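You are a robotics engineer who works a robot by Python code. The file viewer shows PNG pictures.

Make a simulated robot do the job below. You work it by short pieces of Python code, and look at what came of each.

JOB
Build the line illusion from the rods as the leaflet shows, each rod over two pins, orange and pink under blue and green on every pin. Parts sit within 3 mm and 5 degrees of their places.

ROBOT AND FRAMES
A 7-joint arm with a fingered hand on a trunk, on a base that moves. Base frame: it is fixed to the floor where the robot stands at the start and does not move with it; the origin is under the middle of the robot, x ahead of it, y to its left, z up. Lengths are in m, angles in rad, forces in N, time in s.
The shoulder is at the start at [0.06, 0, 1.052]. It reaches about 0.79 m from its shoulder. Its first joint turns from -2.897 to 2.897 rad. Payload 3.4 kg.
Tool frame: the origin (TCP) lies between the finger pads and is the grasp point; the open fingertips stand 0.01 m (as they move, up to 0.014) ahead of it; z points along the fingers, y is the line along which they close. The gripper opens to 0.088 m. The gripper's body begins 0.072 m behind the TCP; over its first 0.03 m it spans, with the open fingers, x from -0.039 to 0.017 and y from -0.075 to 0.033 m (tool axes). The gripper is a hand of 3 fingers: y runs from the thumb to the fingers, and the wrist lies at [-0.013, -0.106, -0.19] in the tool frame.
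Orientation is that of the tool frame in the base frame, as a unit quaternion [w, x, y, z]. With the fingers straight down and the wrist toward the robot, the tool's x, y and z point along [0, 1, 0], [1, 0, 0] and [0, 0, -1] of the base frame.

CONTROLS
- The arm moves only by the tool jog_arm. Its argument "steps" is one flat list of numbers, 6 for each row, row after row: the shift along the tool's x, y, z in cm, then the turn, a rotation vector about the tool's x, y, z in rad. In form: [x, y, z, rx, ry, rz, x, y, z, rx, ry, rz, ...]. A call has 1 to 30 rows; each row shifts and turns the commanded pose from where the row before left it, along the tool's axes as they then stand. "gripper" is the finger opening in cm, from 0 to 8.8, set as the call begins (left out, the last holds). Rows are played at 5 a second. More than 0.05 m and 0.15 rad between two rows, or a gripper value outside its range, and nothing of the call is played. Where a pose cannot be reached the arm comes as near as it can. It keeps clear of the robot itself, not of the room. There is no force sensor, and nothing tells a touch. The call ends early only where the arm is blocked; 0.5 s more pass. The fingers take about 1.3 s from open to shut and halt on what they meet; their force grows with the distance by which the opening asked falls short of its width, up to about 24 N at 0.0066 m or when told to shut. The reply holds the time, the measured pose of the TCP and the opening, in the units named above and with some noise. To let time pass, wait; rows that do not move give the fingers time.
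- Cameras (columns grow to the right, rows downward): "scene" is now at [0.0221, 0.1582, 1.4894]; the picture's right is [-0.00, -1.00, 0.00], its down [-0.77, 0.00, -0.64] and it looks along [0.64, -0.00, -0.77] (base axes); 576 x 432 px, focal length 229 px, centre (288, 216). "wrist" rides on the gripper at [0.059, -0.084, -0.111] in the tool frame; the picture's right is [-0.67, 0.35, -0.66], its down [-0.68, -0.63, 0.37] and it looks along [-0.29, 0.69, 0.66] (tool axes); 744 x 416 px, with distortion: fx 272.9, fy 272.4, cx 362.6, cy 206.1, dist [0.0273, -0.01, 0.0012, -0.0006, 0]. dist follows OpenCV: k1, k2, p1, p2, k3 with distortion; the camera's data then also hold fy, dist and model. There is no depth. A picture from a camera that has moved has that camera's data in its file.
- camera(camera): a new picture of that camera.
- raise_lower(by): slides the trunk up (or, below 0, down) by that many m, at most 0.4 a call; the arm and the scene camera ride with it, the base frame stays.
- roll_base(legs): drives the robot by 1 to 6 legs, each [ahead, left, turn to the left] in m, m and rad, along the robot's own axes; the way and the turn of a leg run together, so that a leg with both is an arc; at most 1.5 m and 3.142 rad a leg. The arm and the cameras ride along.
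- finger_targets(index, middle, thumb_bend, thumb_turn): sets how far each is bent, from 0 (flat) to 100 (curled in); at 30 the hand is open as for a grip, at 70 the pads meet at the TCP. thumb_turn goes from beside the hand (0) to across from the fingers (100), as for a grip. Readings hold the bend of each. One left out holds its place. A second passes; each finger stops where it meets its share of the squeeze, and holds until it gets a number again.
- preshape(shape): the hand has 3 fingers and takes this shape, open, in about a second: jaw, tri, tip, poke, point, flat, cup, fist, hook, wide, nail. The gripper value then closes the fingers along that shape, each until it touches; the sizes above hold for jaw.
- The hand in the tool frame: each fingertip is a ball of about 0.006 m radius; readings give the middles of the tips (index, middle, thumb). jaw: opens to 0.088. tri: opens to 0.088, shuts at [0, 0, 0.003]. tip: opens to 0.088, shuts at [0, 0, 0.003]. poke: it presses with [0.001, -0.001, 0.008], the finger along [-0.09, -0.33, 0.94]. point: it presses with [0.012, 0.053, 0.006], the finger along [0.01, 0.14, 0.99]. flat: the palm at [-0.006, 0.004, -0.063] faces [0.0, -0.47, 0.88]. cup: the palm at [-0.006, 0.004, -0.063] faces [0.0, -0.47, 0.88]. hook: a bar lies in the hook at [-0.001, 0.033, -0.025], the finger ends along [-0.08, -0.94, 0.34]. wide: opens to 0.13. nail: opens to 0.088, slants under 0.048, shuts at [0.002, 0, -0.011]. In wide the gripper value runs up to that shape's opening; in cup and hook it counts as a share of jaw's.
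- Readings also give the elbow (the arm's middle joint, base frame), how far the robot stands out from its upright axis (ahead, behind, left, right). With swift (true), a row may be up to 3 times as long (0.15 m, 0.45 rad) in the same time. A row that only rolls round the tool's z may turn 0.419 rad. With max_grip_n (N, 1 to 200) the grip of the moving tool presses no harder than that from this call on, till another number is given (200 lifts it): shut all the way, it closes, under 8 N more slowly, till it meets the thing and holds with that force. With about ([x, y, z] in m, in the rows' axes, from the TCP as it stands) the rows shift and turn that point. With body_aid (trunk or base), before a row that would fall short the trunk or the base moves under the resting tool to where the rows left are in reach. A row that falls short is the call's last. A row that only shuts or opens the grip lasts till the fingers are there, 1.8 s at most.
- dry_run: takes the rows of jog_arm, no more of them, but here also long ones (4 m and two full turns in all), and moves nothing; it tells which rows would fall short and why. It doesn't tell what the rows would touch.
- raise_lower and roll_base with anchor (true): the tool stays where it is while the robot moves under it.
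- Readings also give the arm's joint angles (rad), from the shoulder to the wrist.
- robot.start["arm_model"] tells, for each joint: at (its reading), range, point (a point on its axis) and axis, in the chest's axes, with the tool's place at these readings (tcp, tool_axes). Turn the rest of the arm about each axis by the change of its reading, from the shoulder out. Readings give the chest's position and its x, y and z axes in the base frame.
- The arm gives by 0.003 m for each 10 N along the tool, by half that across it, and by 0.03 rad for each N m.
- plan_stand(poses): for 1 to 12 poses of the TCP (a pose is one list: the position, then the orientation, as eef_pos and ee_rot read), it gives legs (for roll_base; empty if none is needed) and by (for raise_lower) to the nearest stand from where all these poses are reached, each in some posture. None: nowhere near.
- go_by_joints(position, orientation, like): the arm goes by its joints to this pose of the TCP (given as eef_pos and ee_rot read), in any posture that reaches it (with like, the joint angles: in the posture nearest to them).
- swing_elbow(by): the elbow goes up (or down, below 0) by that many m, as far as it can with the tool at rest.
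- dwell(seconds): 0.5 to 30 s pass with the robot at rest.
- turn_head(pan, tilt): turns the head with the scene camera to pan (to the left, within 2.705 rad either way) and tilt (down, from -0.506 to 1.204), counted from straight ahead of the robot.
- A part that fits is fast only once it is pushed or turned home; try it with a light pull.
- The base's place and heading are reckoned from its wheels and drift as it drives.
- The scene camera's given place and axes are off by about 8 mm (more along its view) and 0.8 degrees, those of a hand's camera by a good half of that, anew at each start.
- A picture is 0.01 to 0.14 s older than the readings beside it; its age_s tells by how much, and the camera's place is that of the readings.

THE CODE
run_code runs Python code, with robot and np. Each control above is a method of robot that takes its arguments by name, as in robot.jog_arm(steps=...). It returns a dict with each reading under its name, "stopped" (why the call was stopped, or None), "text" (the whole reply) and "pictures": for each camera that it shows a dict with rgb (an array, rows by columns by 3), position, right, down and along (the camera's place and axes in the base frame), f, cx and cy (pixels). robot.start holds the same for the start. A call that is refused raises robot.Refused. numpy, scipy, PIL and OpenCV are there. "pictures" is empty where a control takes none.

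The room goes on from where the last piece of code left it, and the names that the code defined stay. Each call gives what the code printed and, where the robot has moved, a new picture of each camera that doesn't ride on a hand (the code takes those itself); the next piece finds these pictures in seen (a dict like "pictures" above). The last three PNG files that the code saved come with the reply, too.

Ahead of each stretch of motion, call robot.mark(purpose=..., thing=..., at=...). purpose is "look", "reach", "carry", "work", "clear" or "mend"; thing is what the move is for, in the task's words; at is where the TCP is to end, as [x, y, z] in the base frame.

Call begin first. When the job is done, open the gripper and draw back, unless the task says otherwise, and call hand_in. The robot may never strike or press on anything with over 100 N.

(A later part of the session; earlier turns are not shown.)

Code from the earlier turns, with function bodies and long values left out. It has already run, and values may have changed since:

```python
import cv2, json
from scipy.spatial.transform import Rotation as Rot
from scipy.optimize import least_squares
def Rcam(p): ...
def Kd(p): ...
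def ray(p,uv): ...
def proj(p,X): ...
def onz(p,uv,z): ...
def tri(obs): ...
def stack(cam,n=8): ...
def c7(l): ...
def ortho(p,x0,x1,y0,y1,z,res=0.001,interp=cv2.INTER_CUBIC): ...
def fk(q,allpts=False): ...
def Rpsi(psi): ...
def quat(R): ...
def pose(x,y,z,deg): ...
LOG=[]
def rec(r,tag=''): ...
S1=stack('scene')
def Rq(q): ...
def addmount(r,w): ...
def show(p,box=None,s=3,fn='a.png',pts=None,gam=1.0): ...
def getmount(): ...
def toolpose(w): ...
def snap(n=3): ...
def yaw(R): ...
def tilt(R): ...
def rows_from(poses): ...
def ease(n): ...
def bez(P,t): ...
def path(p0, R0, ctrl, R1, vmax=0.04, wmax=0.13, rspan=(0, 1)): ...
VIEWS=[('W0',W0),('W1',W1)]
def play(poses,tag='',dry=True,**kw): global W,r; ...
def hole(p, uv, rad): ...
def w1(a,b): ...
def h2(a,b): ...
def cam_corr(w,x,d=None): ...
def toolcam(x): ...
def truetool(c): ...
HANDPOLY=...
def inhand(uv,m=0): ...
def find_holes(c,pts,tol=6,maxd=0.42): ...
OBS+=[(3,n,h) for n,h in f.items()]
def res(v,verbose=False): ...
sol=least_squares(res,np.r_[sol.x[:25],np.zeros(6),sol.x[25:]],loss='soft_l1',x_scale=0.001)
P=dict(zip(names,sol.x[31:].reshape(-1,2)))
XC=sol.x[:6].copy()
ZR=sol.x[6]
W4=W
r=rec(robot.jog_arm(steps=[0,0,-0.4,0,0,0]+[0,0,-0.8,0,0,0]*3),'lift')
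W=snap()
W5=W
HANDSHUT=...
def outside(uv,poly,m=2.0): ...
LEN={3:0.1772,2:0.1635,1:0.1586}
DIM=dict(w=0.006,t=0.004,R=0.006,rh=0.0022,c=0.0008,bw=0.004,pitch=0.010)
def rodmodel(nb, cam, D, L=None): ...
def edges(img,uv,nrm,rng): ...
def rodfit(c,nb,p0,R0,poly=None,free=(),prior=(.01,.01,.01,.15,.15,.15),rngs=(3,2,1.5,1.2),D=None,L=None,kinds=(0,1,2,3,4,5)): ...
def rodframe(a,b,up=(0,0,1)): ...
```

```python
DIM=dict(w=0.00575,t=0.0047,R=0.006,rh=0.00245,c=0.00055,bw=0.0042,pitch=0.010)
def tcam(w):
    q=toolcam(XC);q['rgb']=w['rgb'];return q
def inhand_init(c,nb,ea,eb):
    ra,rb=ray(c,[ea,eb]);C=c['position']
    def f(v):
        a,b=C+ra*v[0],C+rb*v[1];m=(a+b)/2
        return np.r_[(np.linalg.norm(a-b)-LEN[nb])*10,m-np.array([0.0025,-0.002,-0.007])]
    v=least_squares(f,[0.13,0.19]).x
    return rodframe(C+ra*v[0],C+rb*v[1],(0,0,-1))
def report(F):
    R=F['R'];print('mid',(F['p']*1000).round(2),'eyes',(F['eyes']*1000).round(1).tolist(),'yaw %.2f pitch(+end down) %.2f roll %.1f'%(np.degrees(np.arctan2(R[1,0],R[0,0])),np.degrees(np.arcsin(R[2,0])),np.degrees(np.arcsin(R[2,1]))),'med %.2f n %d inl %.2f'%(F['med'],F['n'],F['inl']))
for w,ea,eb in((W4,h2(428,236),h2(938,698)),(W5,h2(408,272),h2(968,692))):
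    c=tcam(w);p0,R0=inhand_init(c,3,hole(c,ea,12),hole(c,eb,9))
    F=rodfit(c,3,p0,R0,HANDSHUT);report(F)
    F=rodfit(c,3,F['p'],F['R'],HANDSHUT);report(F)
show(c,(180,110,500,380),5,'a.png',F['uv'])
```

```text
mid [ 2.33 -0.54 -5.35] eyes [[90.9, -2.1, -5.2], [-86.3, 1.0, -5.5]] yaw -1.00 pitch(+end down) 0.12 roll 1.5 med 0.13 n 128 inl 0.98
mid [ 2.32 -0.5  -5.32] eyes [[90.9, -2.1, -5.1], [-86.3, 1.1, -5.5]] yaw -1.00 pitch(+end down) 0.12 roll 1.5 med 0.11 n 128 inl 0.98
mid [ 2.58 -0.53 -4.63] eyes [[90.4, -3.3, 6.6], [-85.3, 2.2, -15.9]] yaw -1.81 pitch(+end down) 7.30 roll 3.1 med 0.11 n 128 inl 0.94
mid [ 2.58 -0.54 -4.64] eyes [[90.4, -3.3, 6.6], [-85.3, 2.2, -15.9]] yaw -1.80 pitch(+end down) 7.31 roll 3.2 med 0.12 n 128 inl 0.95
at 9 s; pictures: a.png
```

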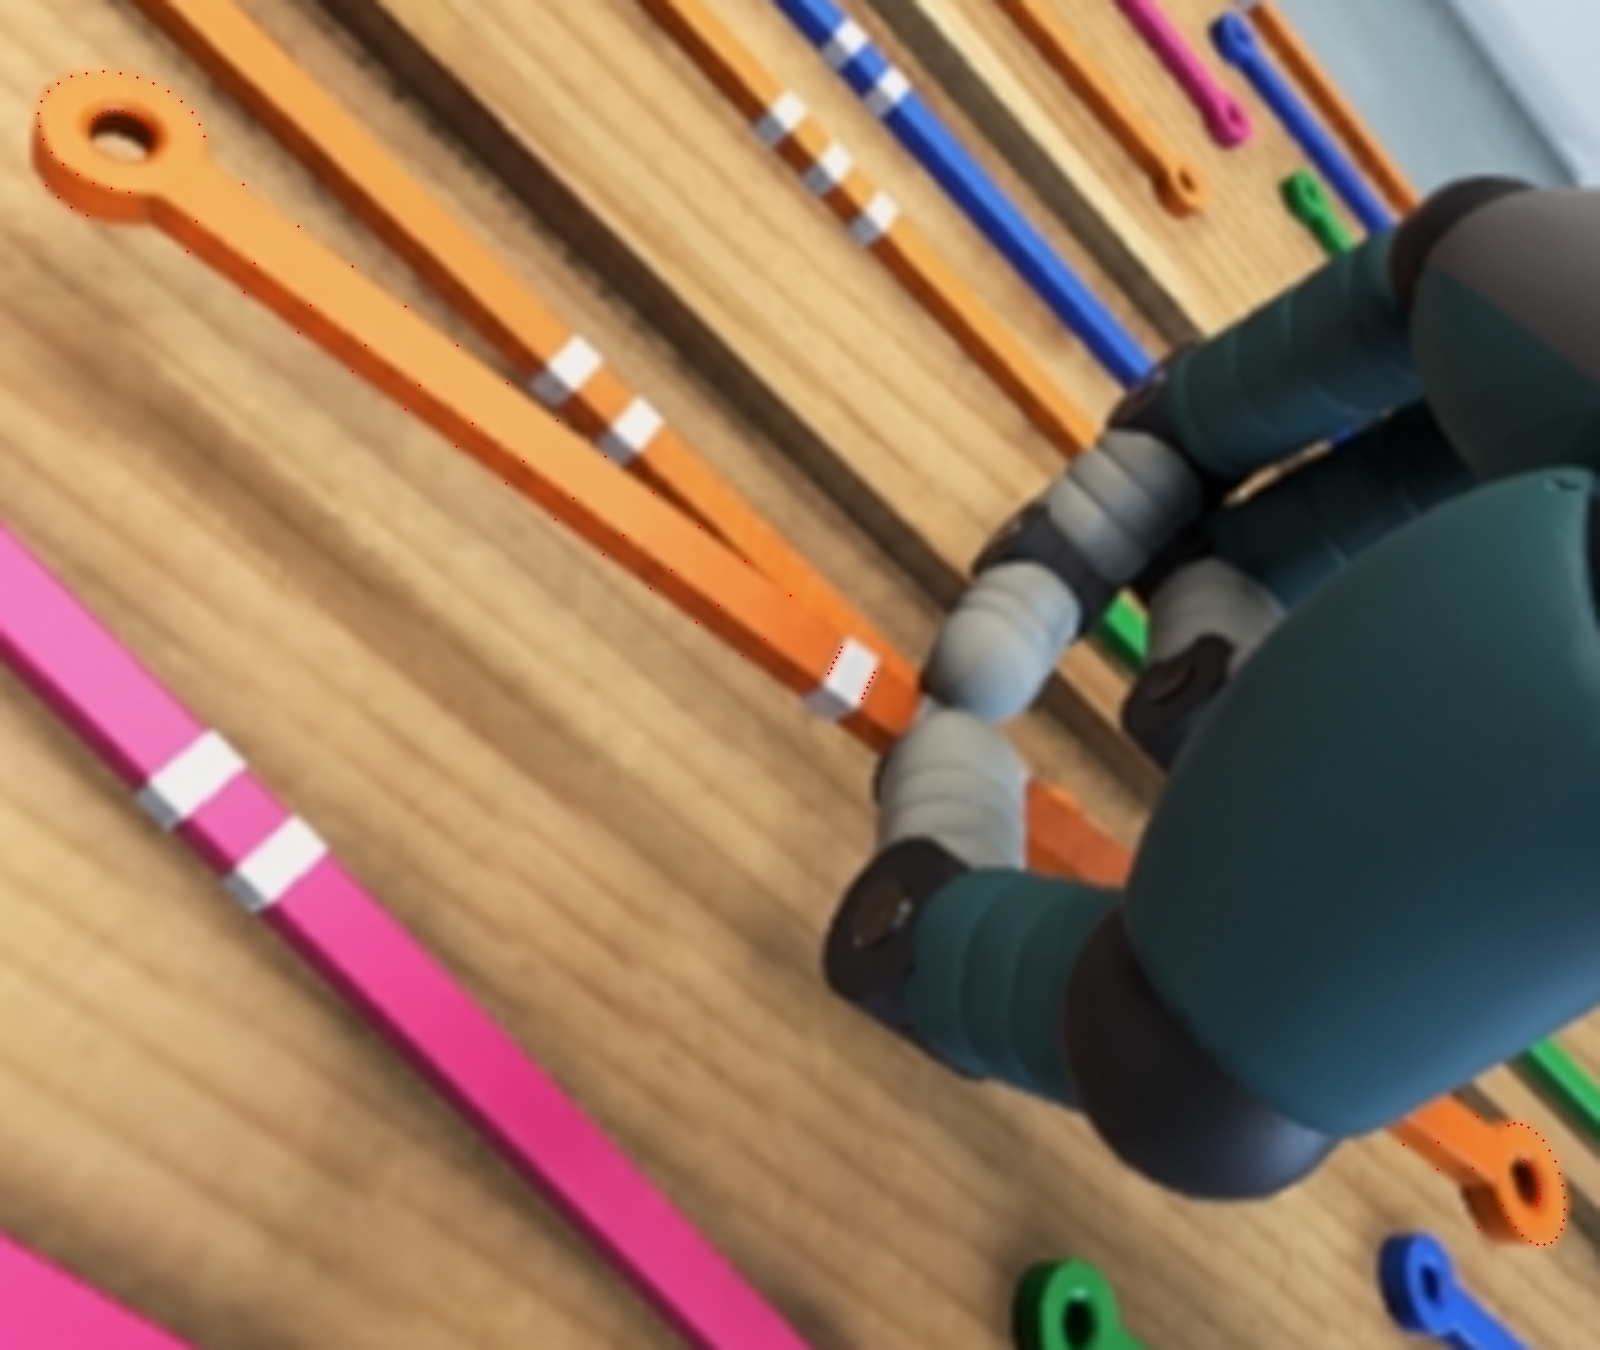

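```python
w=snap();c=tcam(w);F5=rodfit(c,3,F['p'],F['R'],HANDSHUT);report(F5)
# white band centres of rods in the scene pictures -> scene camera correction
def bandc(S,X,d,nb):
    a=S['rgb'].astype(np.float32).min(2);uv=proj(S,X)[0]
    for it in range(4):
        g=np.arange(-7,7.01,.25);U,V=np.meshgrid(uv[0]+g,uv[1]+g);c=cv2.remap(a,U.astype(np.float32),V.astype(np.float32),cv2.INTER_LINEAR)
        m=(abs(U-uv[0])<1.6*nb+1.5)&(abs(V-uv[1])<2.5);w=np.maximum(c-165,0)*m
        if w.sum()==0: return None
        uv=np.array([(U*w).sum(),(V*w).sum()])/w.sum()
    return uv
for n in('O3b','P2a','P2b','O3a','O2a'):
    X=np.r_[(P[n+'+']+P[n+'-'])/2,ZR];print(n,proj(S1,X)[0],bandc(S1,X,None,int(n[1])))
def c8(l): return [(200+a/8-.5,120+b/8-.5) for a,b in l]
for z in(0.805,0.815):
    B=onz(S1,c8([(82,1292),(823,1292),(802,737),(208,740),(476,988)]),z);print(B,np.linalg.norm(B[0]-B[1]),np.linalg.norm(B[1]-B[2]))
    print(np.linalg.norm(onz(S1,c8([(152,1238),(208,1190),(268,1146),(322,1102),(377,1062),(562,1062),(607,1102),(655,1145),(704,1190),(754,1238)]),z)-B[4],axis=1))
Sx=stack('scene');show(Sx,(200,190,320,295),10,'a.png',gam=1.5)
```

```text
mid [ 2.59 -0.55 -4.64] eyes [[90.4, -3.3, 6.6], [-85.2, 2.2, -15.9]] yaw -1.80 pitch(+end down) 7.32 roll 3.2 med 0.12 n 128 inl 0.95
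O3b [411.5487 252.5189] [408.2773 250.3586]
P2a [402.0877 261.782 ] [400.0305 259.4457]
P2b [414.9681 271.3382] [412.6429 268.6653]
O3a [392.5202 231.3183] [389.2382 229.2121]
O2a [380.5627 214.4381] [377.9786 213.0922]
[[0.3729 0.4288 0.805 ]
 [0.4057 0.139  0.805 ]
 [0.6926 0.1702 0.805 ]
 [0.6576 0.4614 0.805 ]
 [0.5298 0.302  0.805 ]] 0.2916177218340854 0.28859106239346993
[0.1692 0.1411 0.1117 0.0832 0.0546 0.055  0.0829 0.1118 0.1407 0.1698]
[[0.3689 0.4247 0.815 ]
 [0.4012 0.1392 0.815 ]
 [0.6839 0.1699 0.815 ]
 [0.6495 0.4569 0.815 ]
 [0.5235 0.2998 0.815 ]] 0.2873567966173396 0.28437436072202815
[0.1668 0.139  0.1101 0.082  0.0538 0.0542 0.0817 0.1102 0.1386 0.1673]
at 9 s; pictures: a.png
```

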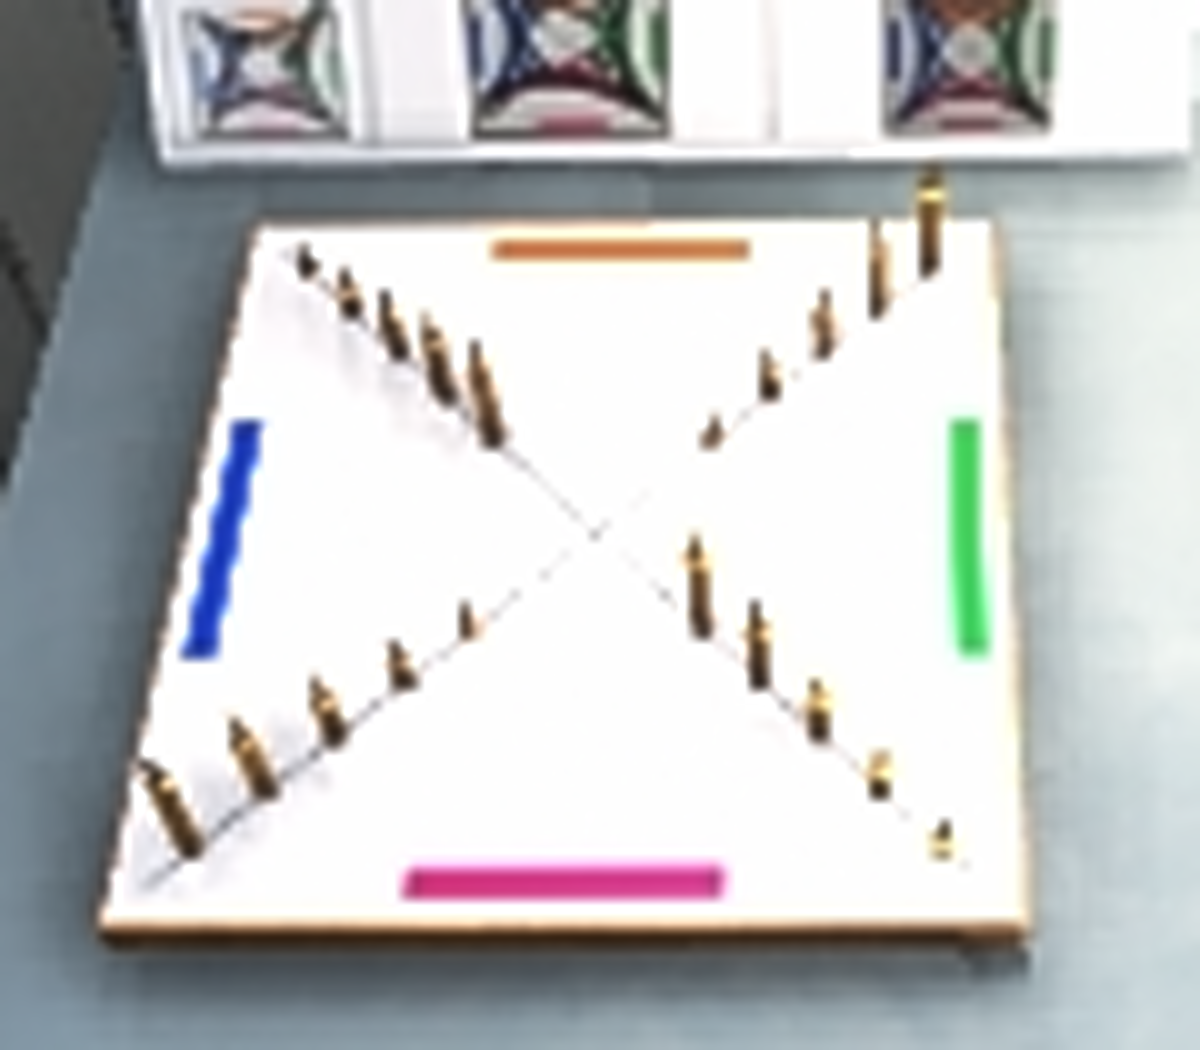

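```python
robot.mark(purpose='mend',thing='long orange rod',at=[0.549,-0.225,0.807])
r=rec(robot.jog_arm(steps=[0,0,0.8,0,0,0]*2+[0,0,0.6,0,0,0]+[0,0,0.4,0,0,0]),'setdown')
r=rec(robot.jog_arm(steps=[0]*12+[0,0,-0.8,0,0,0]+[-1.2,0,-1.2,0,0,0]+[-2,0,-0.8,0,0,0]+[-1.0,0,0,0,0,0],gripper=1.3),'open')
r=rec(robot.preshape(shape='jaw'),'jaw');print(r['text'])
W=snap();addmount(r,W);VIEWS.append(('jaw',W));W6=W
show(W,None,2,'a.png')
```

```text
clock: 13.8
eef_pos: [0.5516, -0.2687, 0.8353]
ee_rot: [0.001, 0.67, 0.742, 0.003]
finger_gap: 0.0807
shape: jaw
bend: [32.0, 34.0, 33.0, 97.0]
fingertips: [[0.004, 0.0477, 0.0026], [-0.0089, 0.0458, 0.0037], [0.0018, -0.0476, 0.0023]]
joint angles: [1.031, 0.653, 0.159, 1.792, 1.002, 0.485, -1.765]
elbow: [0.2726, -0.1443, 1.2406]
trunk travel left (down, up): [-0.525, 0.065]
robot x, y, heading: [0.096, -0.0124, 0.119]
stands out: [0.486, 0.271, 0.269, 0.369]
chest position: [0.0956, -0.0097, 1.0515]
chest axes: [[0.9934, 0.1147, 0.0004], [-0.1147, 0.9934, 0.0001], [-0.0004, -0.0002, 1.0]]
head pan, tilt: [-0.002, 0.878]
at 14 s; pictures: scene, a.png
```

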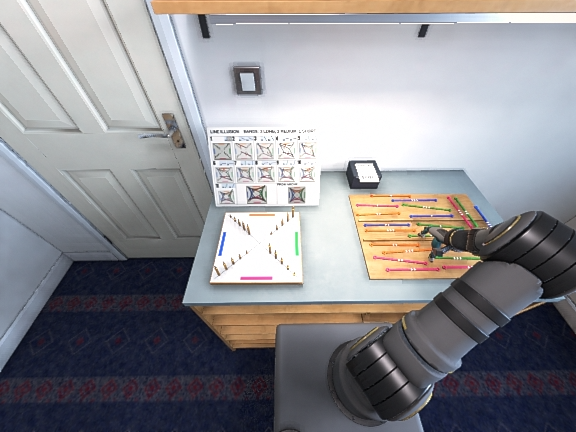

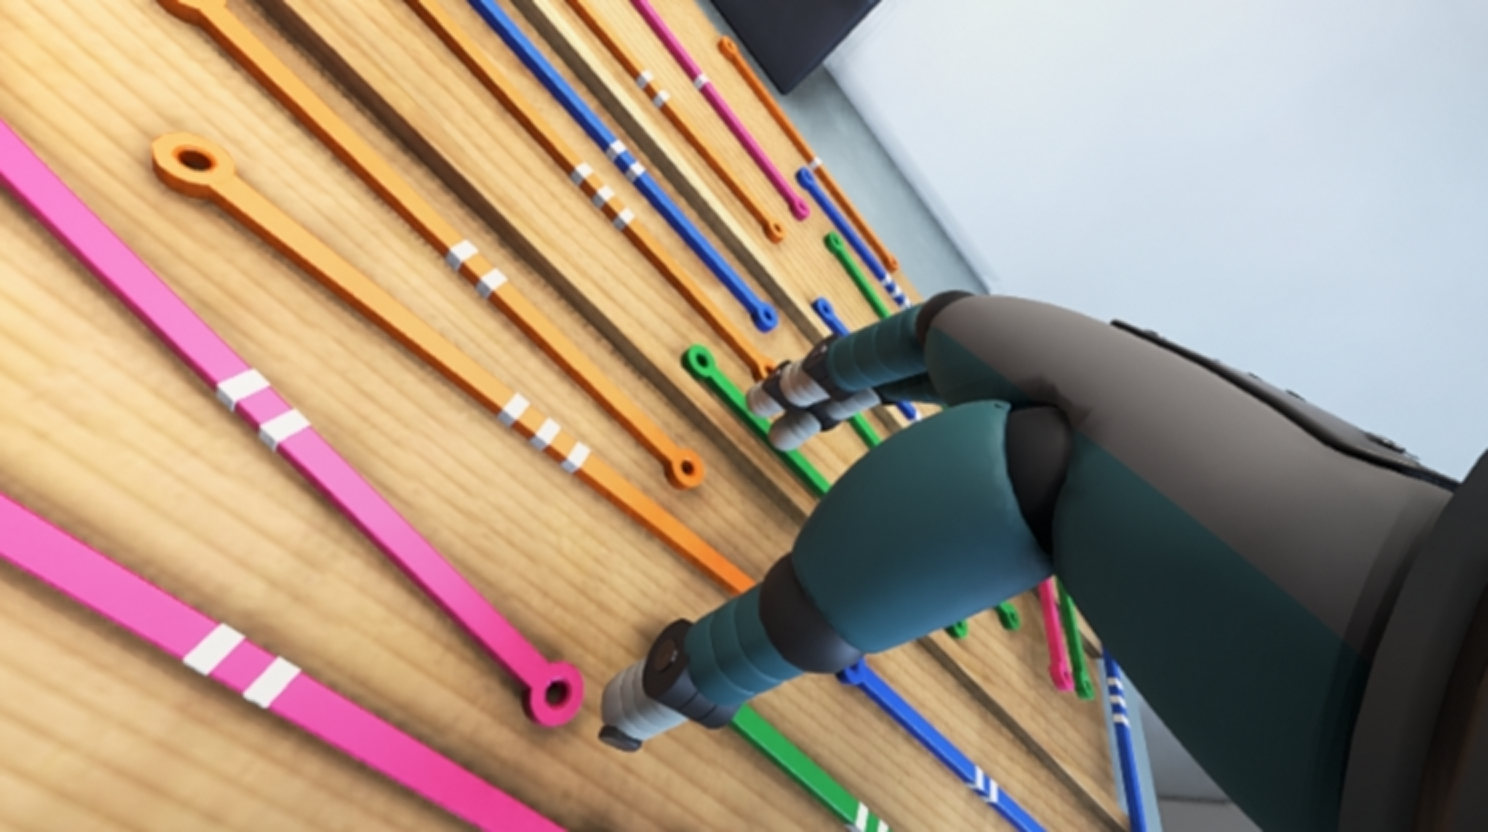

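```python
def locate(w,obs,c0=None,sig=(.0008,.0008,.0008,.001,.001,.0012),verbose=True):
    # obs: list of (X,uv); returns the corrected camera
    def f(d):
        c=cam_corr(w,XC,d);return np.r_[(proj(c,[o[0] for o in obs])-np.array([o[1] for o in obs])).ravel()/0.25,d/np.array(sig)]
    s=least_squares(f,np.zeros(6),loss='soft_l1',x_scale=0.001)
    if verbose: print('  locate d',(s.x*1000).round(1),'rms px',(s.fun[:-6].std()*0.25).round(2),len(obs))
    return cam_corr(w,XC,s.x)
LM={n:np.r_[v,ZR] for n,v in P.items() if n[:3] not in('O3b','O2b') and sum(o[1]==n for o in OBS)>1}
CC={}
for nm,w in(('W4',W4),('W5',W5),('W6',W6)):
    c=cam_corr(w,XC);f=find_holes(c,LM,tol=8);c=locate(w,[(LM[n],h) for n,h in f.items()]);CC[nm]=c
    p,R=truetool(c);print(nm,p,yaw(R),tilt(R))
ZT=ZR+0.0003
HANDOPEN=(np.array([(742,400),(775,362),(830,332),(916,300),(933,290),(965,286),(1120,316),(1488,430),(1488,832),(1205,832),(1055,590),(868,662),(835,680),(795,678),(742,712),(720,732),(680,728),(630,755),(595,745),(600,680),(680,615),(760,580),(795,540),(830,480),(790,455),(765,445)])/2).astype(np.float32)
def trayfit(c,nb,p0,R0,poly,zs=0.001,**kw):
    F=rodfit(c,nb,p0,R0,poly,prior=(.01,.01,zs*.3,.002,.001,.15),**kw);return F
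c=CC['W6'];a=onz(c,[hole(c,h2(194,159),14)],ZR)[0];m=onz(c,[h2(546,432)],ZT)[0];print(np.linalg.norm(a-m));a[2]=ZT
p0,R0=rodframe(a,a+(m-a)/np.linalg.norm(m-a)*LEN[3])
F=trayfit(c,3,p0,R0,HANDOPEN);report(F)
show(c,(60,50,400,320),4,'a.png',F['uv'])
```

```text
locate d [ 0.6 -0.  -1.   0.4  0.3  1.2] rms px 0.14 3
W4 [ 0.5478 -0.2255  0.8059] 5.939557910097527 [-0.2103  0.1058]
  locate d [-0.9  1.6 -0.5  0.5  0.2  0.8] rms px 0.09 5
W5 [ 0.5474 -0.2248  0.833 ] 5.904770904052541 [-0.2869  0.0756]
  locate d [ 0.  -0.1  0.  -0.  -0.  -0. ] rms px 0.0 1
W6 [ 0.5511 -0.2687  0.8349] 5.8751454974819355 [-0.3014  0.1416]
0.08800007636562283
mid [ 547.37 -222.84  810.89] eyes [[532.6, -135.5, 810.9], [562.2, -310.2, 810.9]] yaw 99.62 pitch(+end down) -0.01 roll -0.0 med 0.15 n 142 inl 0.96
at 14 s; pictures: a.png
```

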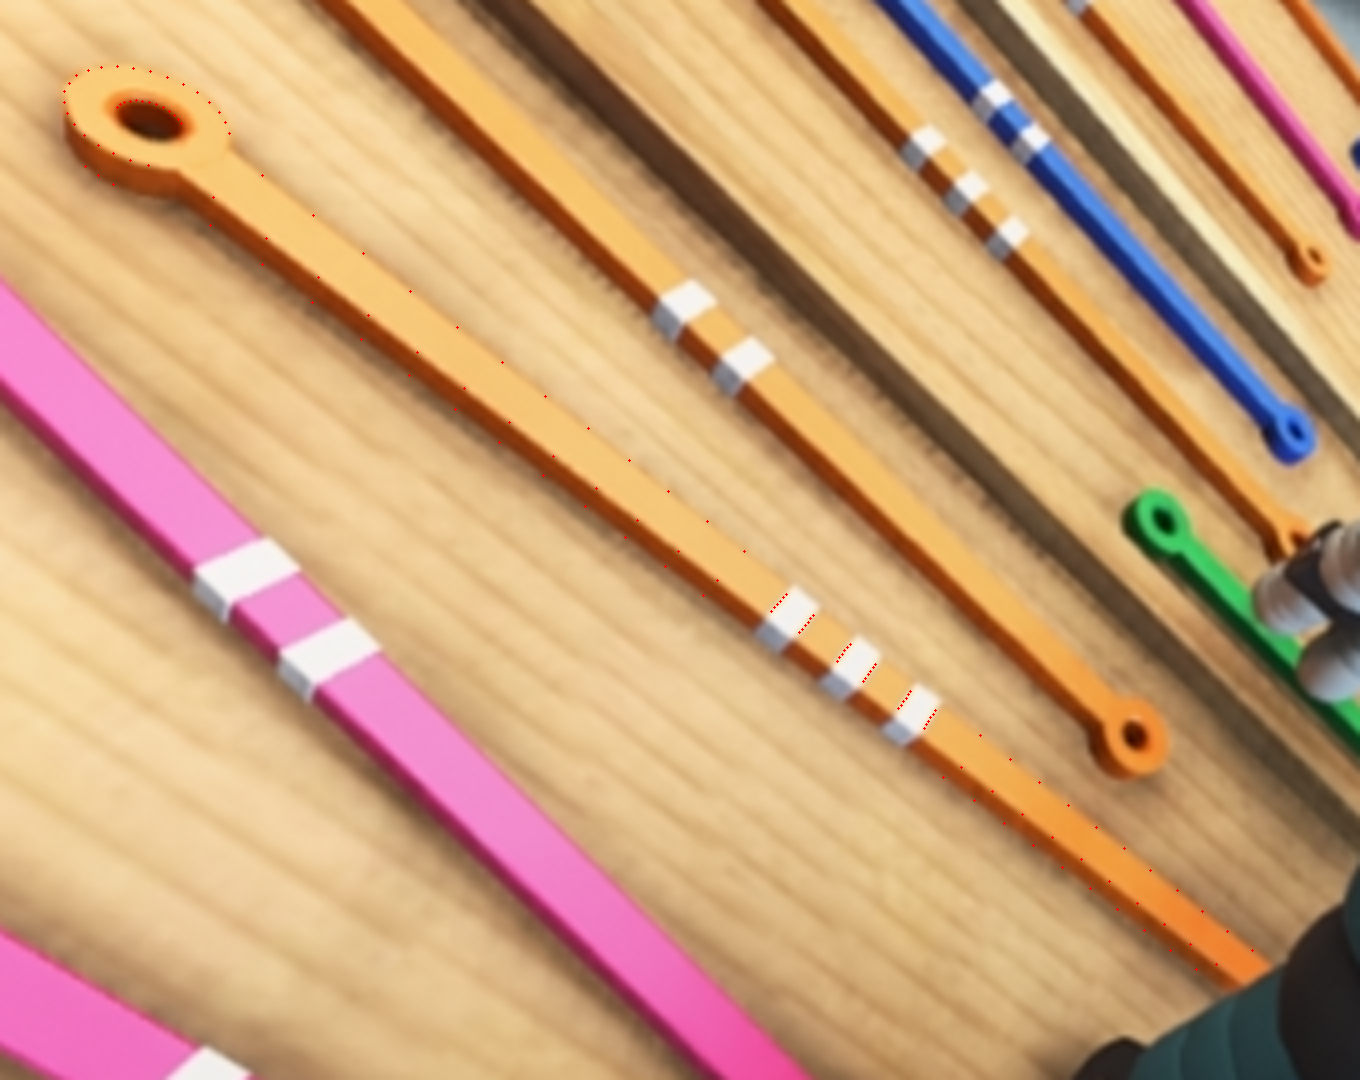

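```python
p,R=truetool(CC['W6'])
R1=Rpsi(np.arctan2(F['R'][1,0],F['R'][0,0])-np.pi/2)
g=F['p']-0.048*F['R'][:,0];tgt=np.r_[g[:2],0.8148]-R1@np.array([-0.001,-0.0005,0])
a=path(p,R,[np.r_[tgt[:2],0.830]],R1,vmax=0.002)
b=path(a[-1][0],R1,[tgt],R1,vmax=0.007)
print(len(a),len(b))
robot.mark(purpose='reach',thing='long orange rod',at=list(map(float,tgt)))
p,R=play(a+b[1:],'O3b down2',gripper=1.4);print(r['text'])
c=cam_corr(W,XC);f=find_holes(c,LM,tol=8);c=locate(W,[(LM[n],h) for n,h in f.items()]);p,R=truetool(c);print(p,p-tgt,yaw(R),tilt(R))
W7=W;show(W,None,2,'a.png');show(W,(300,190,440,330),8,'b.png')
```

```text
6 4
O3b down2 8 rows stopped None p [ 0.5588 -0.2671  0.821 ] err mm [3.07 2.03 6.23] rot err deg [-0.48 -0.22 -0.3 ] gap 0.0132 q [1.033, 0.721, 0.175, 1.737, 0.979, 0.506, -1.815]
clock: 16.1
eef_pos: [0.56, -0.2658, 0.8212]
ee_rot: [0.004, 0.644, 0.765, 0.003]
finger_gap: 0.0132
shape: jaw
bend: [68.0, 63.0, 65.0, 100.0]
fingertips: [[0.0055, 0.01, 0.0021], [-0.0096, 0.0127, 0.003], [0.0002, -0.014, 0.0036]]
joint angles: [1.033, 0.721, 0.175, 1.737, 0.979, 0.506, -1.815]
elbow: [0.2814, -0.1588, 1.2279]
joints allow a turn about the tool's z of: [3.316, -1.571]
trunk travel left (down, up): [-0.525, 0.065]
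robot x, y, heading: [0.096, -0.0123, 0.119]
stands out: [0.476, 0.271, 0.269, 0.374]
chest position: [0.0956, -0.0082, 1.0518]
chest axes: [[0.9934, 0.1148, 0.0012], [-0.1148, 0.9934, -0.0006], [-0.0012, 0.0005, 1.0]]
head pan, tilt: [-0.002, 0.878]
  locate d [-0.2  0.  -0.4  0.1  0.1  0.5] rms px 0.41 2
[ 0.5586 -0.267   0.8206] [0.0029 0.0021 0.0058] 9.948177743022573 [-0.4709 -0.2146]
at 16 s; pictures: scene, a.png, b.png
```

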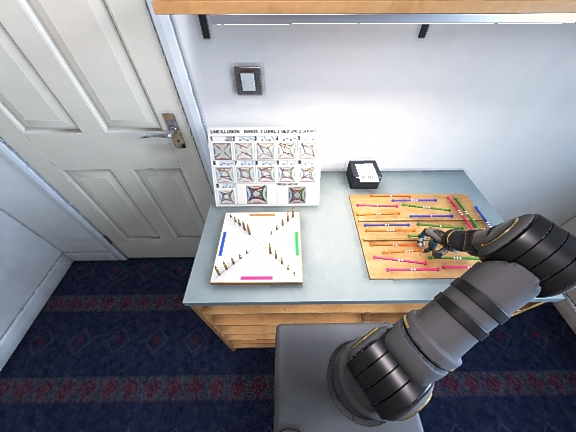

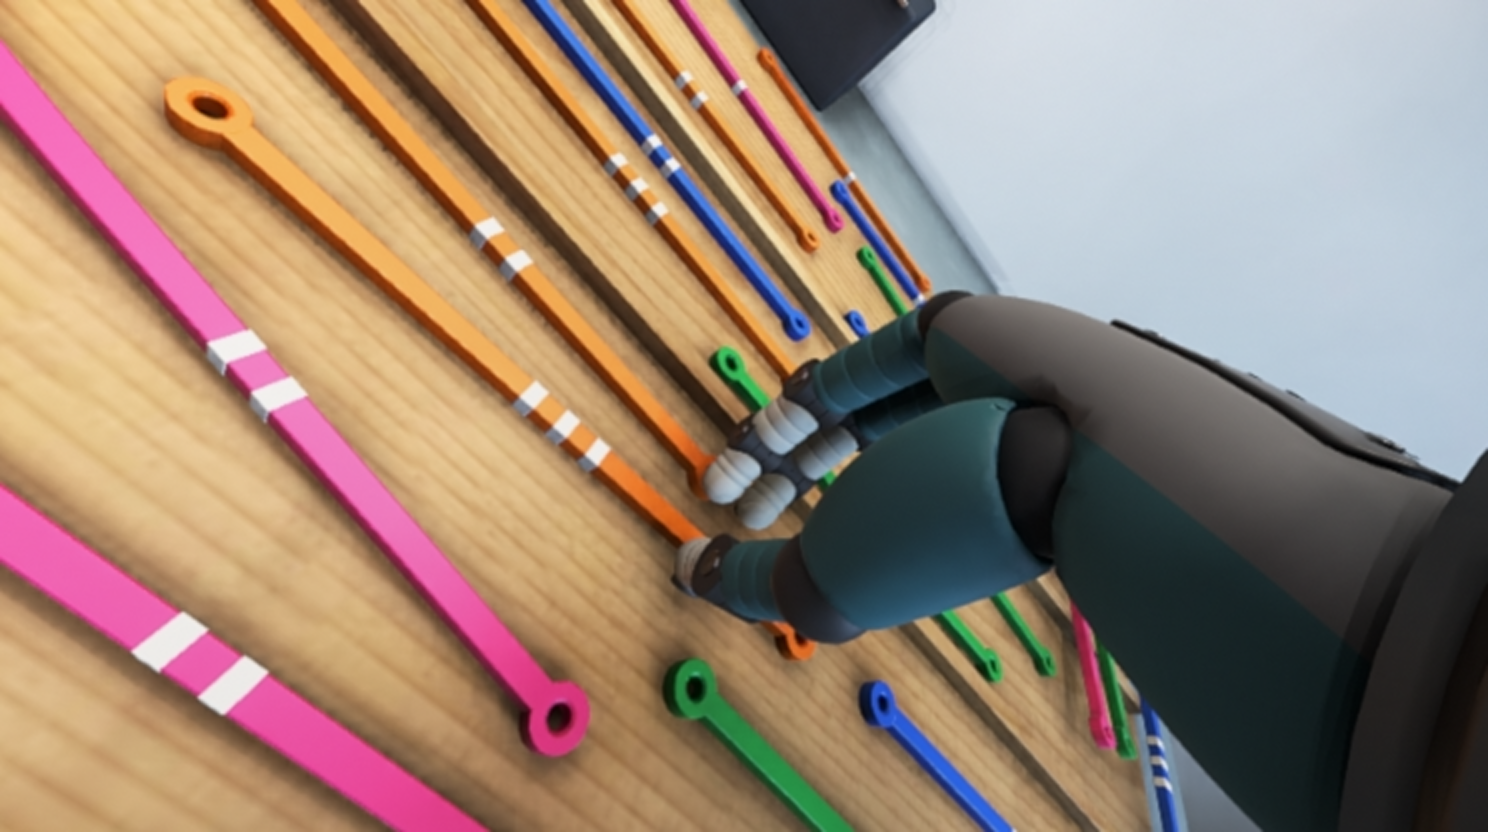

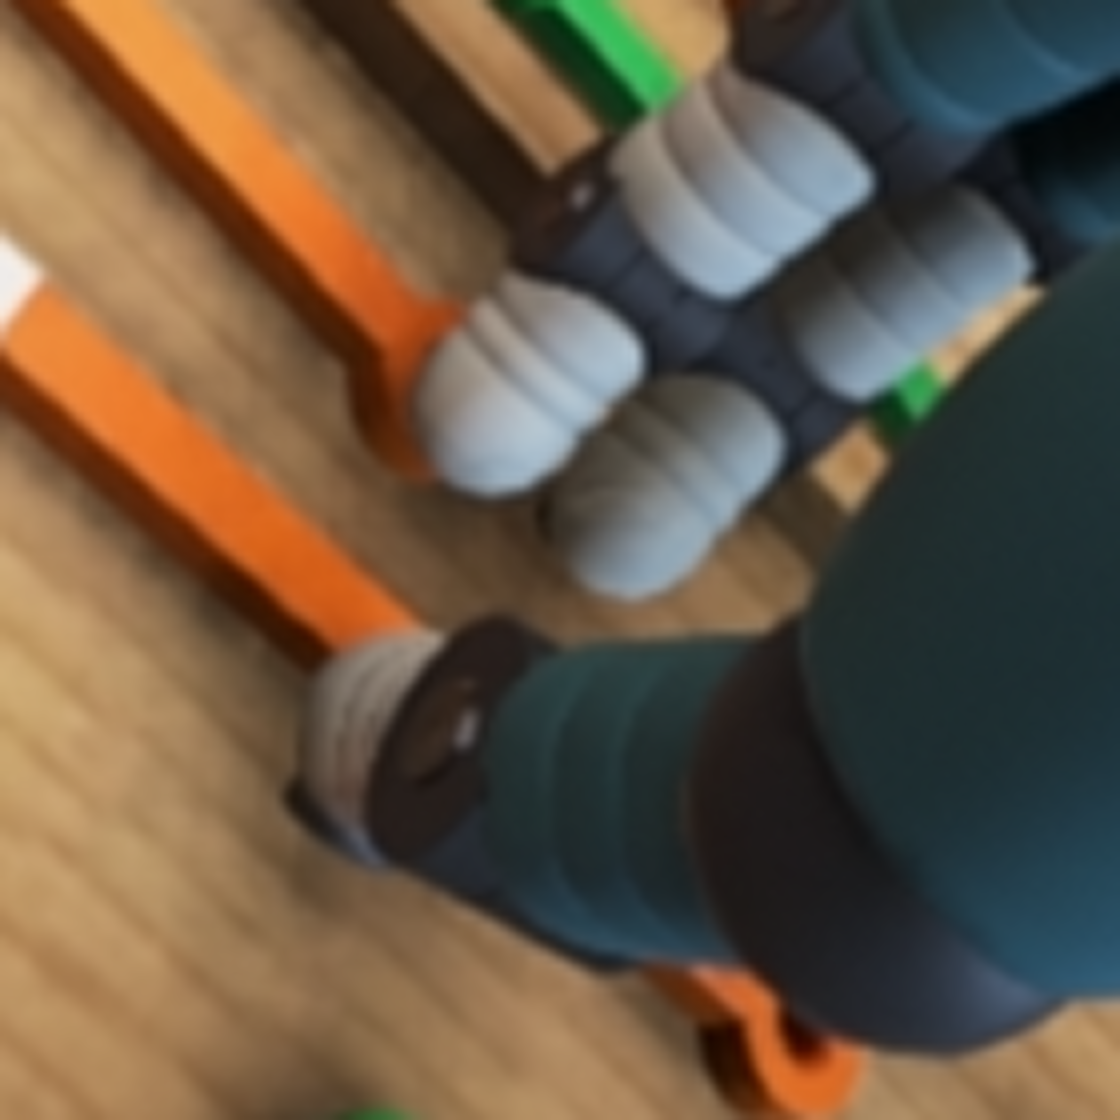

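```python
r=rec(robot.jog_arm(steps=[0,0,-0.42,0,0,0]+[0]*18,gripper=0,max_grip_n=6),'shut');print(r['text'])
W=snap();addmount(r,W);VIEWS.append(('shut2',W));W8=W
c=cam_corr(W,XC);f=find_holes(c,LM,tol=8);print(f.keys());c=locate(W,[(LM[n],h) for n,h in f.items()]);p,R=truetool(c);print(p,p-tgt,yaw(R),tilt(R))
show(W,None,2,'a.png');show(W,(300,190,440,330),8,'b.png',proj(toolcam(XC),r['fingertips']))
```

```text
clock: 17.3
eef_pos: [0.5596, -0.2679, 0.8218]
ee_rot: [0.002, 0.644, 0.765, -0.001]
finger_gap: 0.0
shape: jaw
bend: [70.0, 71.0, 70.0, 100.0]
fingertips: [[0.0046, 0.0022, 0.0037], [-0.01, 0.0029, 0.0026], [-0.0006, -0.0039, 0.0019]]
joint angles: [1.026, 0.716, 0.168, 1.738, 0.97, 0.506, -1.805]
elbow: [0.2795, -0.1537, 1.228]
joints allow a turn about the tool's z of: [3.316, -1.571]
trunk travel left (down, up): [-0.525, 0.065]
robot x, y, heading: [0.096, -0.0124, 0.119]
stands out: [0.468, 0.271, 0.269, 0.374]
chest position: [0.0957, -0.009, 1.0501]
chest axes: [[0.9934, 0.1147, 0.0006], [-0.1147, 0.9934, -0.0001], [-0.0006, 0.0, 1.0]]
head pan, tilt: [-0.002, 0.878]
dict_keys(['G3b+', 'P2a-'])
  locate d [ 0.9 -0.5 -0.3  0.  -0.   0.5] rms px 0.36 2
[ 0.5577 -0.2671  0.8209] [0.002  0.002  0.0061] 10.011768256243805 [-0.0259 -0.363 ]
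at 17 s; pictures: scene, a.png, b.png
```

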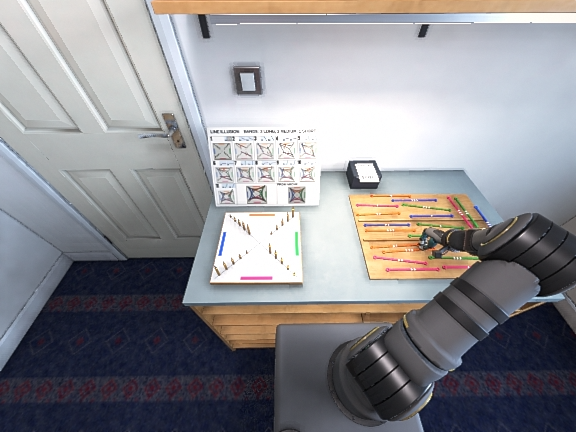

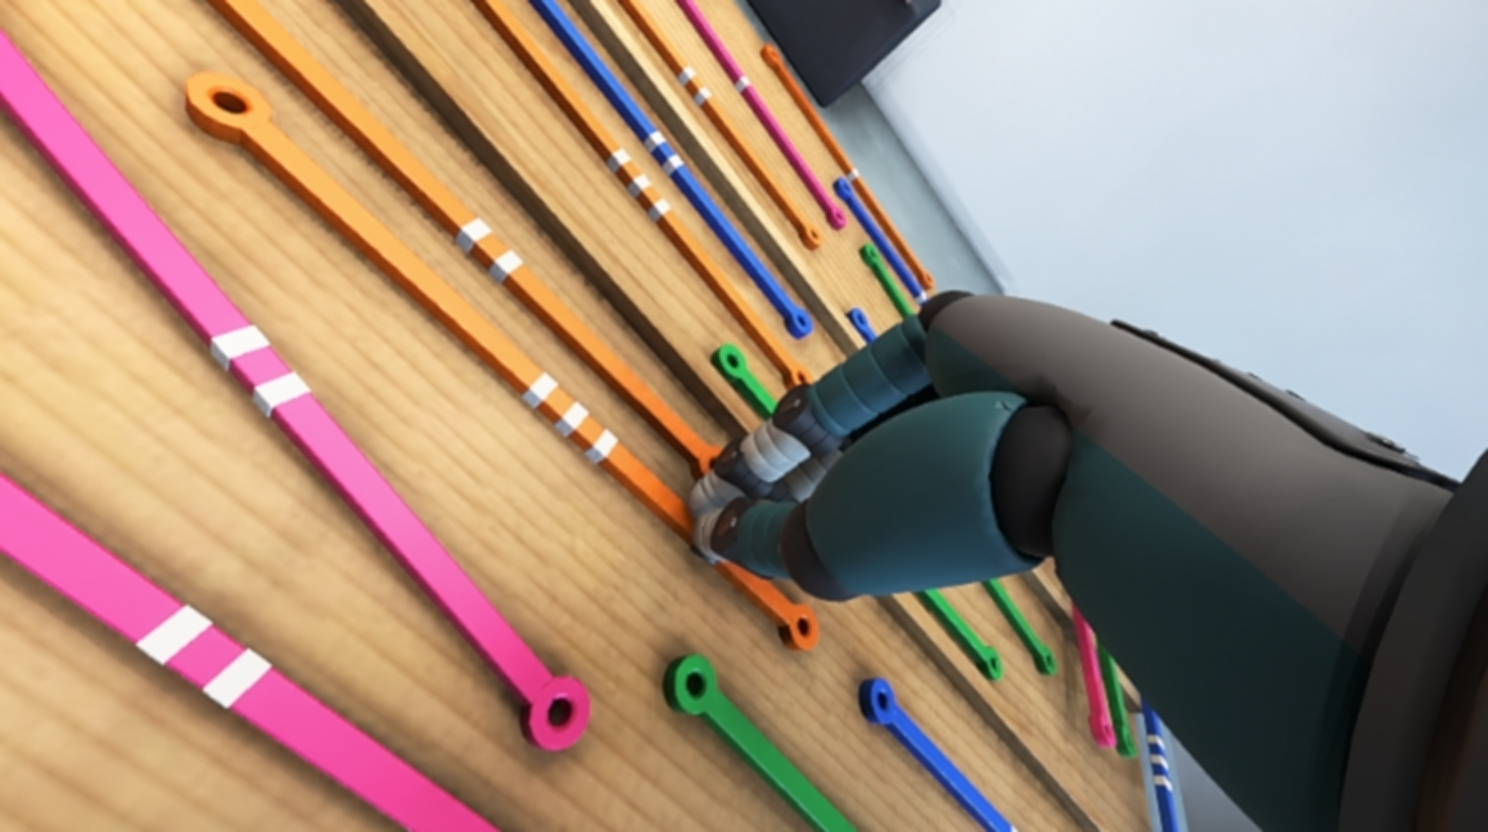

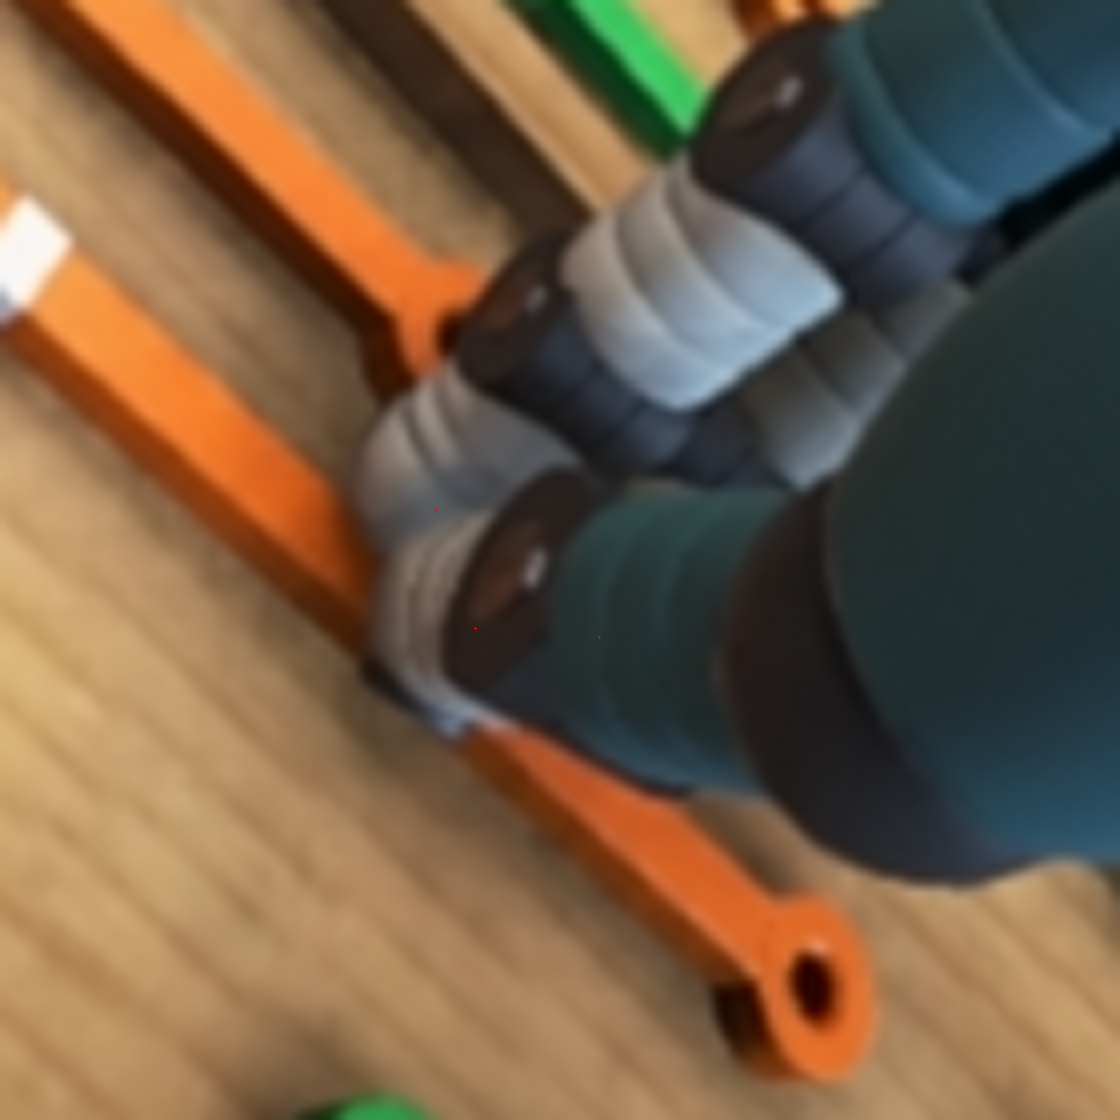

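```python
def loc(w,verbose=False):
    c=cam_corr(w,XC);f=find_holes(c,LM,tol=8)
    return locate(w,[(LM[n],h) for n,h in f.items()],verbose=verbose)
HANDJ=(np.array([(668,580),(685,490),(705,460),(735,425),(790,375),(830,352),(916,300),(933,290),(965,286),(1120,316),(1488,430),(1488,832),(1205,832),(1055,580),(865,640),(820,648),(780,625),(745,625)])/2).astype(np.float32)
HANDJS=(np.array([(688,550),(684,495),(712,455),(745,432),(778,395),(810,380),(916,312),(933,290),(965,286),(1120,316),(1488,430),(1488,832),(1205,832),(1055,566),(880,602),(830,605),(790,582),(760,582),(712,567)])/2).astype(np.float32)
for nm,w,b1,b2,poly in(('W6',W6,(462,254),(491,279),HANDOPEN),('W7',W7,(487,231),(516,262),HANDJ),('W8',W8,(475,233),(506,263),HANDJS)):
    c=loc(w);p,R=truetool(c);B=onz(c,[h2(*b1),h2(*b2)],ZT);m=B.mean(0)
    best=None
    for dg in np.arange(2,12,1.0):
        d=np.array([np.cos(np.radians(90+dg)),np.sin(np.radians(90+dg)),0])
        G=trayfit(c,2,*rodframe(m+d,m-d),poly)
        if best is None or G['inl']*G['n']>best['inl']*best['n']: best=G
    print(nm,'O2b');report(best);print('  - eye in tool',(R.T@(best['eyes'][1]-p)*1000).round(1))
    if nm!='W6':
        a=onz(c,[hole(c,h2(*{'W7':(210,105),'W8':(231,100)}[nm]),14)],ZR)[0];a[2]=ZT;m=onz(c,[h2(*{'W7':(564,424),'W8':(572,414)}[nm])],ZT)[0]
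        G=trayfit(c,3,*rodframe(a,a+(m-a)/np.linalg.norm(m-a)*LEN[3]),poly);report(G);print('  O3b in tool',((G['eyes']-p)@R*1000).round(1).tolist())
O2b=best;O3b=G
for t,l in LOG[-4:]: print(t,l['fingertips'])
```

```text
W6 O2b
mid [ 567.67 -178.18  811.02] eyes [[561.0, -96.7, 811.0], [574.4, -259.7, 811.0]] yaw 94.69 pitch(+end down) -0.00 roll -2.4 med 0.12 n 143 inl 1.00
  - eye in tool [ 6.6 23.9 24.1]
W7 O2b
mid [ 567.56 -178.41  810.69] eyes [[560.9, -96.9, 810.6], [574.2, -259.9, 810.8]] yaw 94.68 pitch(+end down) -0.05 roll -3.0 med 0.11 n 97 inl 0.99
  - eye in tool [ 4.3 16.5 10. ]
mid [ 547.58 -222.93  810.26] eyes [[532.7, -135.6, 810.3], [562.5, -310.3, 810.2]] yaw 99.68 pitch(+end down) 0.05 roll -0.0 med 0.13 n 138 inl 0.96
  O3b in tool [[133.9, -2.9, 9.8], [-43.3, -3.7, 10.6]]
W8 O2b
mid [ 563.21 -178.09  810.66] eyes [[549.6, -97.5, 810.7], [576.8, -258.7, 810.7]] yaw 99.60 pitch(+end down) 0.01 roll -0.1 med 0.13 n 99 inl 1.00
  - eye in tool [ 5.  20.3 10.3]
mid [ 549.92 -222.78  810.71] eyes [[535.1, -135.4, 810.7], [564.7, -310.1, 810.7]] yaw 99.61 pitch(+end down) -0.00 roll -1.1 med 0.15 n 169 inl 0.98
  O3b in tool [[133.7, 0.6, 9.4], [-43.5, -0.6, 10.5]]
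open [[0.0019, 0.0129, -0.0103], [-0.0067, -0.0029, -0.0388], [0.0023, -0.0133, -0.0123]]
jaw [[0.004, 0.0477, 0.0026], [-0.0089, 0.0458, 0.0037], [0.0018, -0.0476, 0.0023]]
O3b down2 [[0.0055, 0.01, 0.0021], [-0.0096, 0.0127, 0.003], [0.0002, -0.014, 0.0036]]
shut [[0.0046, 0.0022, 0.0037], [-0.01, 0.0029, 0.0026], [-0.0006, -0.0039, 0.0019]]
at 17 s; pictures: none, as the robot has not moved
```

```python
robot.mark(purpose='mend',thing='long orange rod',at=[0.557,-0.274,0.816])
r=rec(robot.jog_arm(steps=[-0.1,0,-0.3,0,0,0, -0.4,-0.05,-0.1,0,0,0, -0.2,-0.05,0,0,0,0, 0,0,0.35,0,0,0, 0,0,0.37,0,0,0],gripper=1.2),'down3');print(r['text'])
W=snap();addmount(r,W);VIEWS.append(('down3',W));W9=W
c=loc(W,True);p,R=truetool(c);print(p,yaw(R),tilt(R))
G=trayfit(c,3,O3b['p'],O3b['R'],HANDJ);report(G);print('  O3b in tool',((G['eyes']-p)@R*1000).round(1).tolist())
show(W,(300,190,440,330),8,'b.png',proj(toolcam(XC),r['fingertips']))
```

```text
clock: 18.7
eef_pos: [0.5582, -0.2749, 0.8172]
ee_rot: [0.002, 0.644, 0.765, -0.001]
finger_gap: 0.0118
shape: jaw
bend: [65.0, 64.0, 65.0, 100.0]
fingertips: [[0.0047, 0.0123, 0.0032], [-0.01, 0.0123, 0.0031], [0.0001, -0.0118, 0.0019]]
joint angles: [1.033, 0.738, 0.159, 1.71, 0.962, 0.518, -1.805]
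elbow: [0.2813, -0.1599, 1.224]
joints allow a turn about the tool's z of: [3.316, -1.571]
trunk travel left (down, up): [-0.525, 0.065]
robot x, y, heading: [0.096, -0.0124, 0.119]
stands out: [0.474, 0.271, 0.269, 0.382]
chest position: [0.0958, -0.0091, 1.0502]
chest axes: [[0.9934, 0.1147, 0.0005], [-0.1147, 0.9934, 0.0], [-0.0005, -0.0001, 1.0]]
head pan, tilt: [-0.002, 0.878]
  locate d [-0.6 -1.1 -0.3 -0.1  0.5  1.7] rms px 0.39 2
[ 0.5569 -0.2747  0.8187] 10.030923321241014 [ 0.0133 -0.2773]
mid [ 549.38 -223.78  811.71] eyes [[534.9, -136.4, 811.7], [563.8, -311.2, 811.7]] yaw 99.40 pitch(+end down) -0.01 roll -1.1 med 0.12 n 123 inl 0.99
  O3b in tool [[140.1, 2.5, 6.3], [-37.1, 0.5, 7.1]]
at 19 s; pictures: scene, b.png
```

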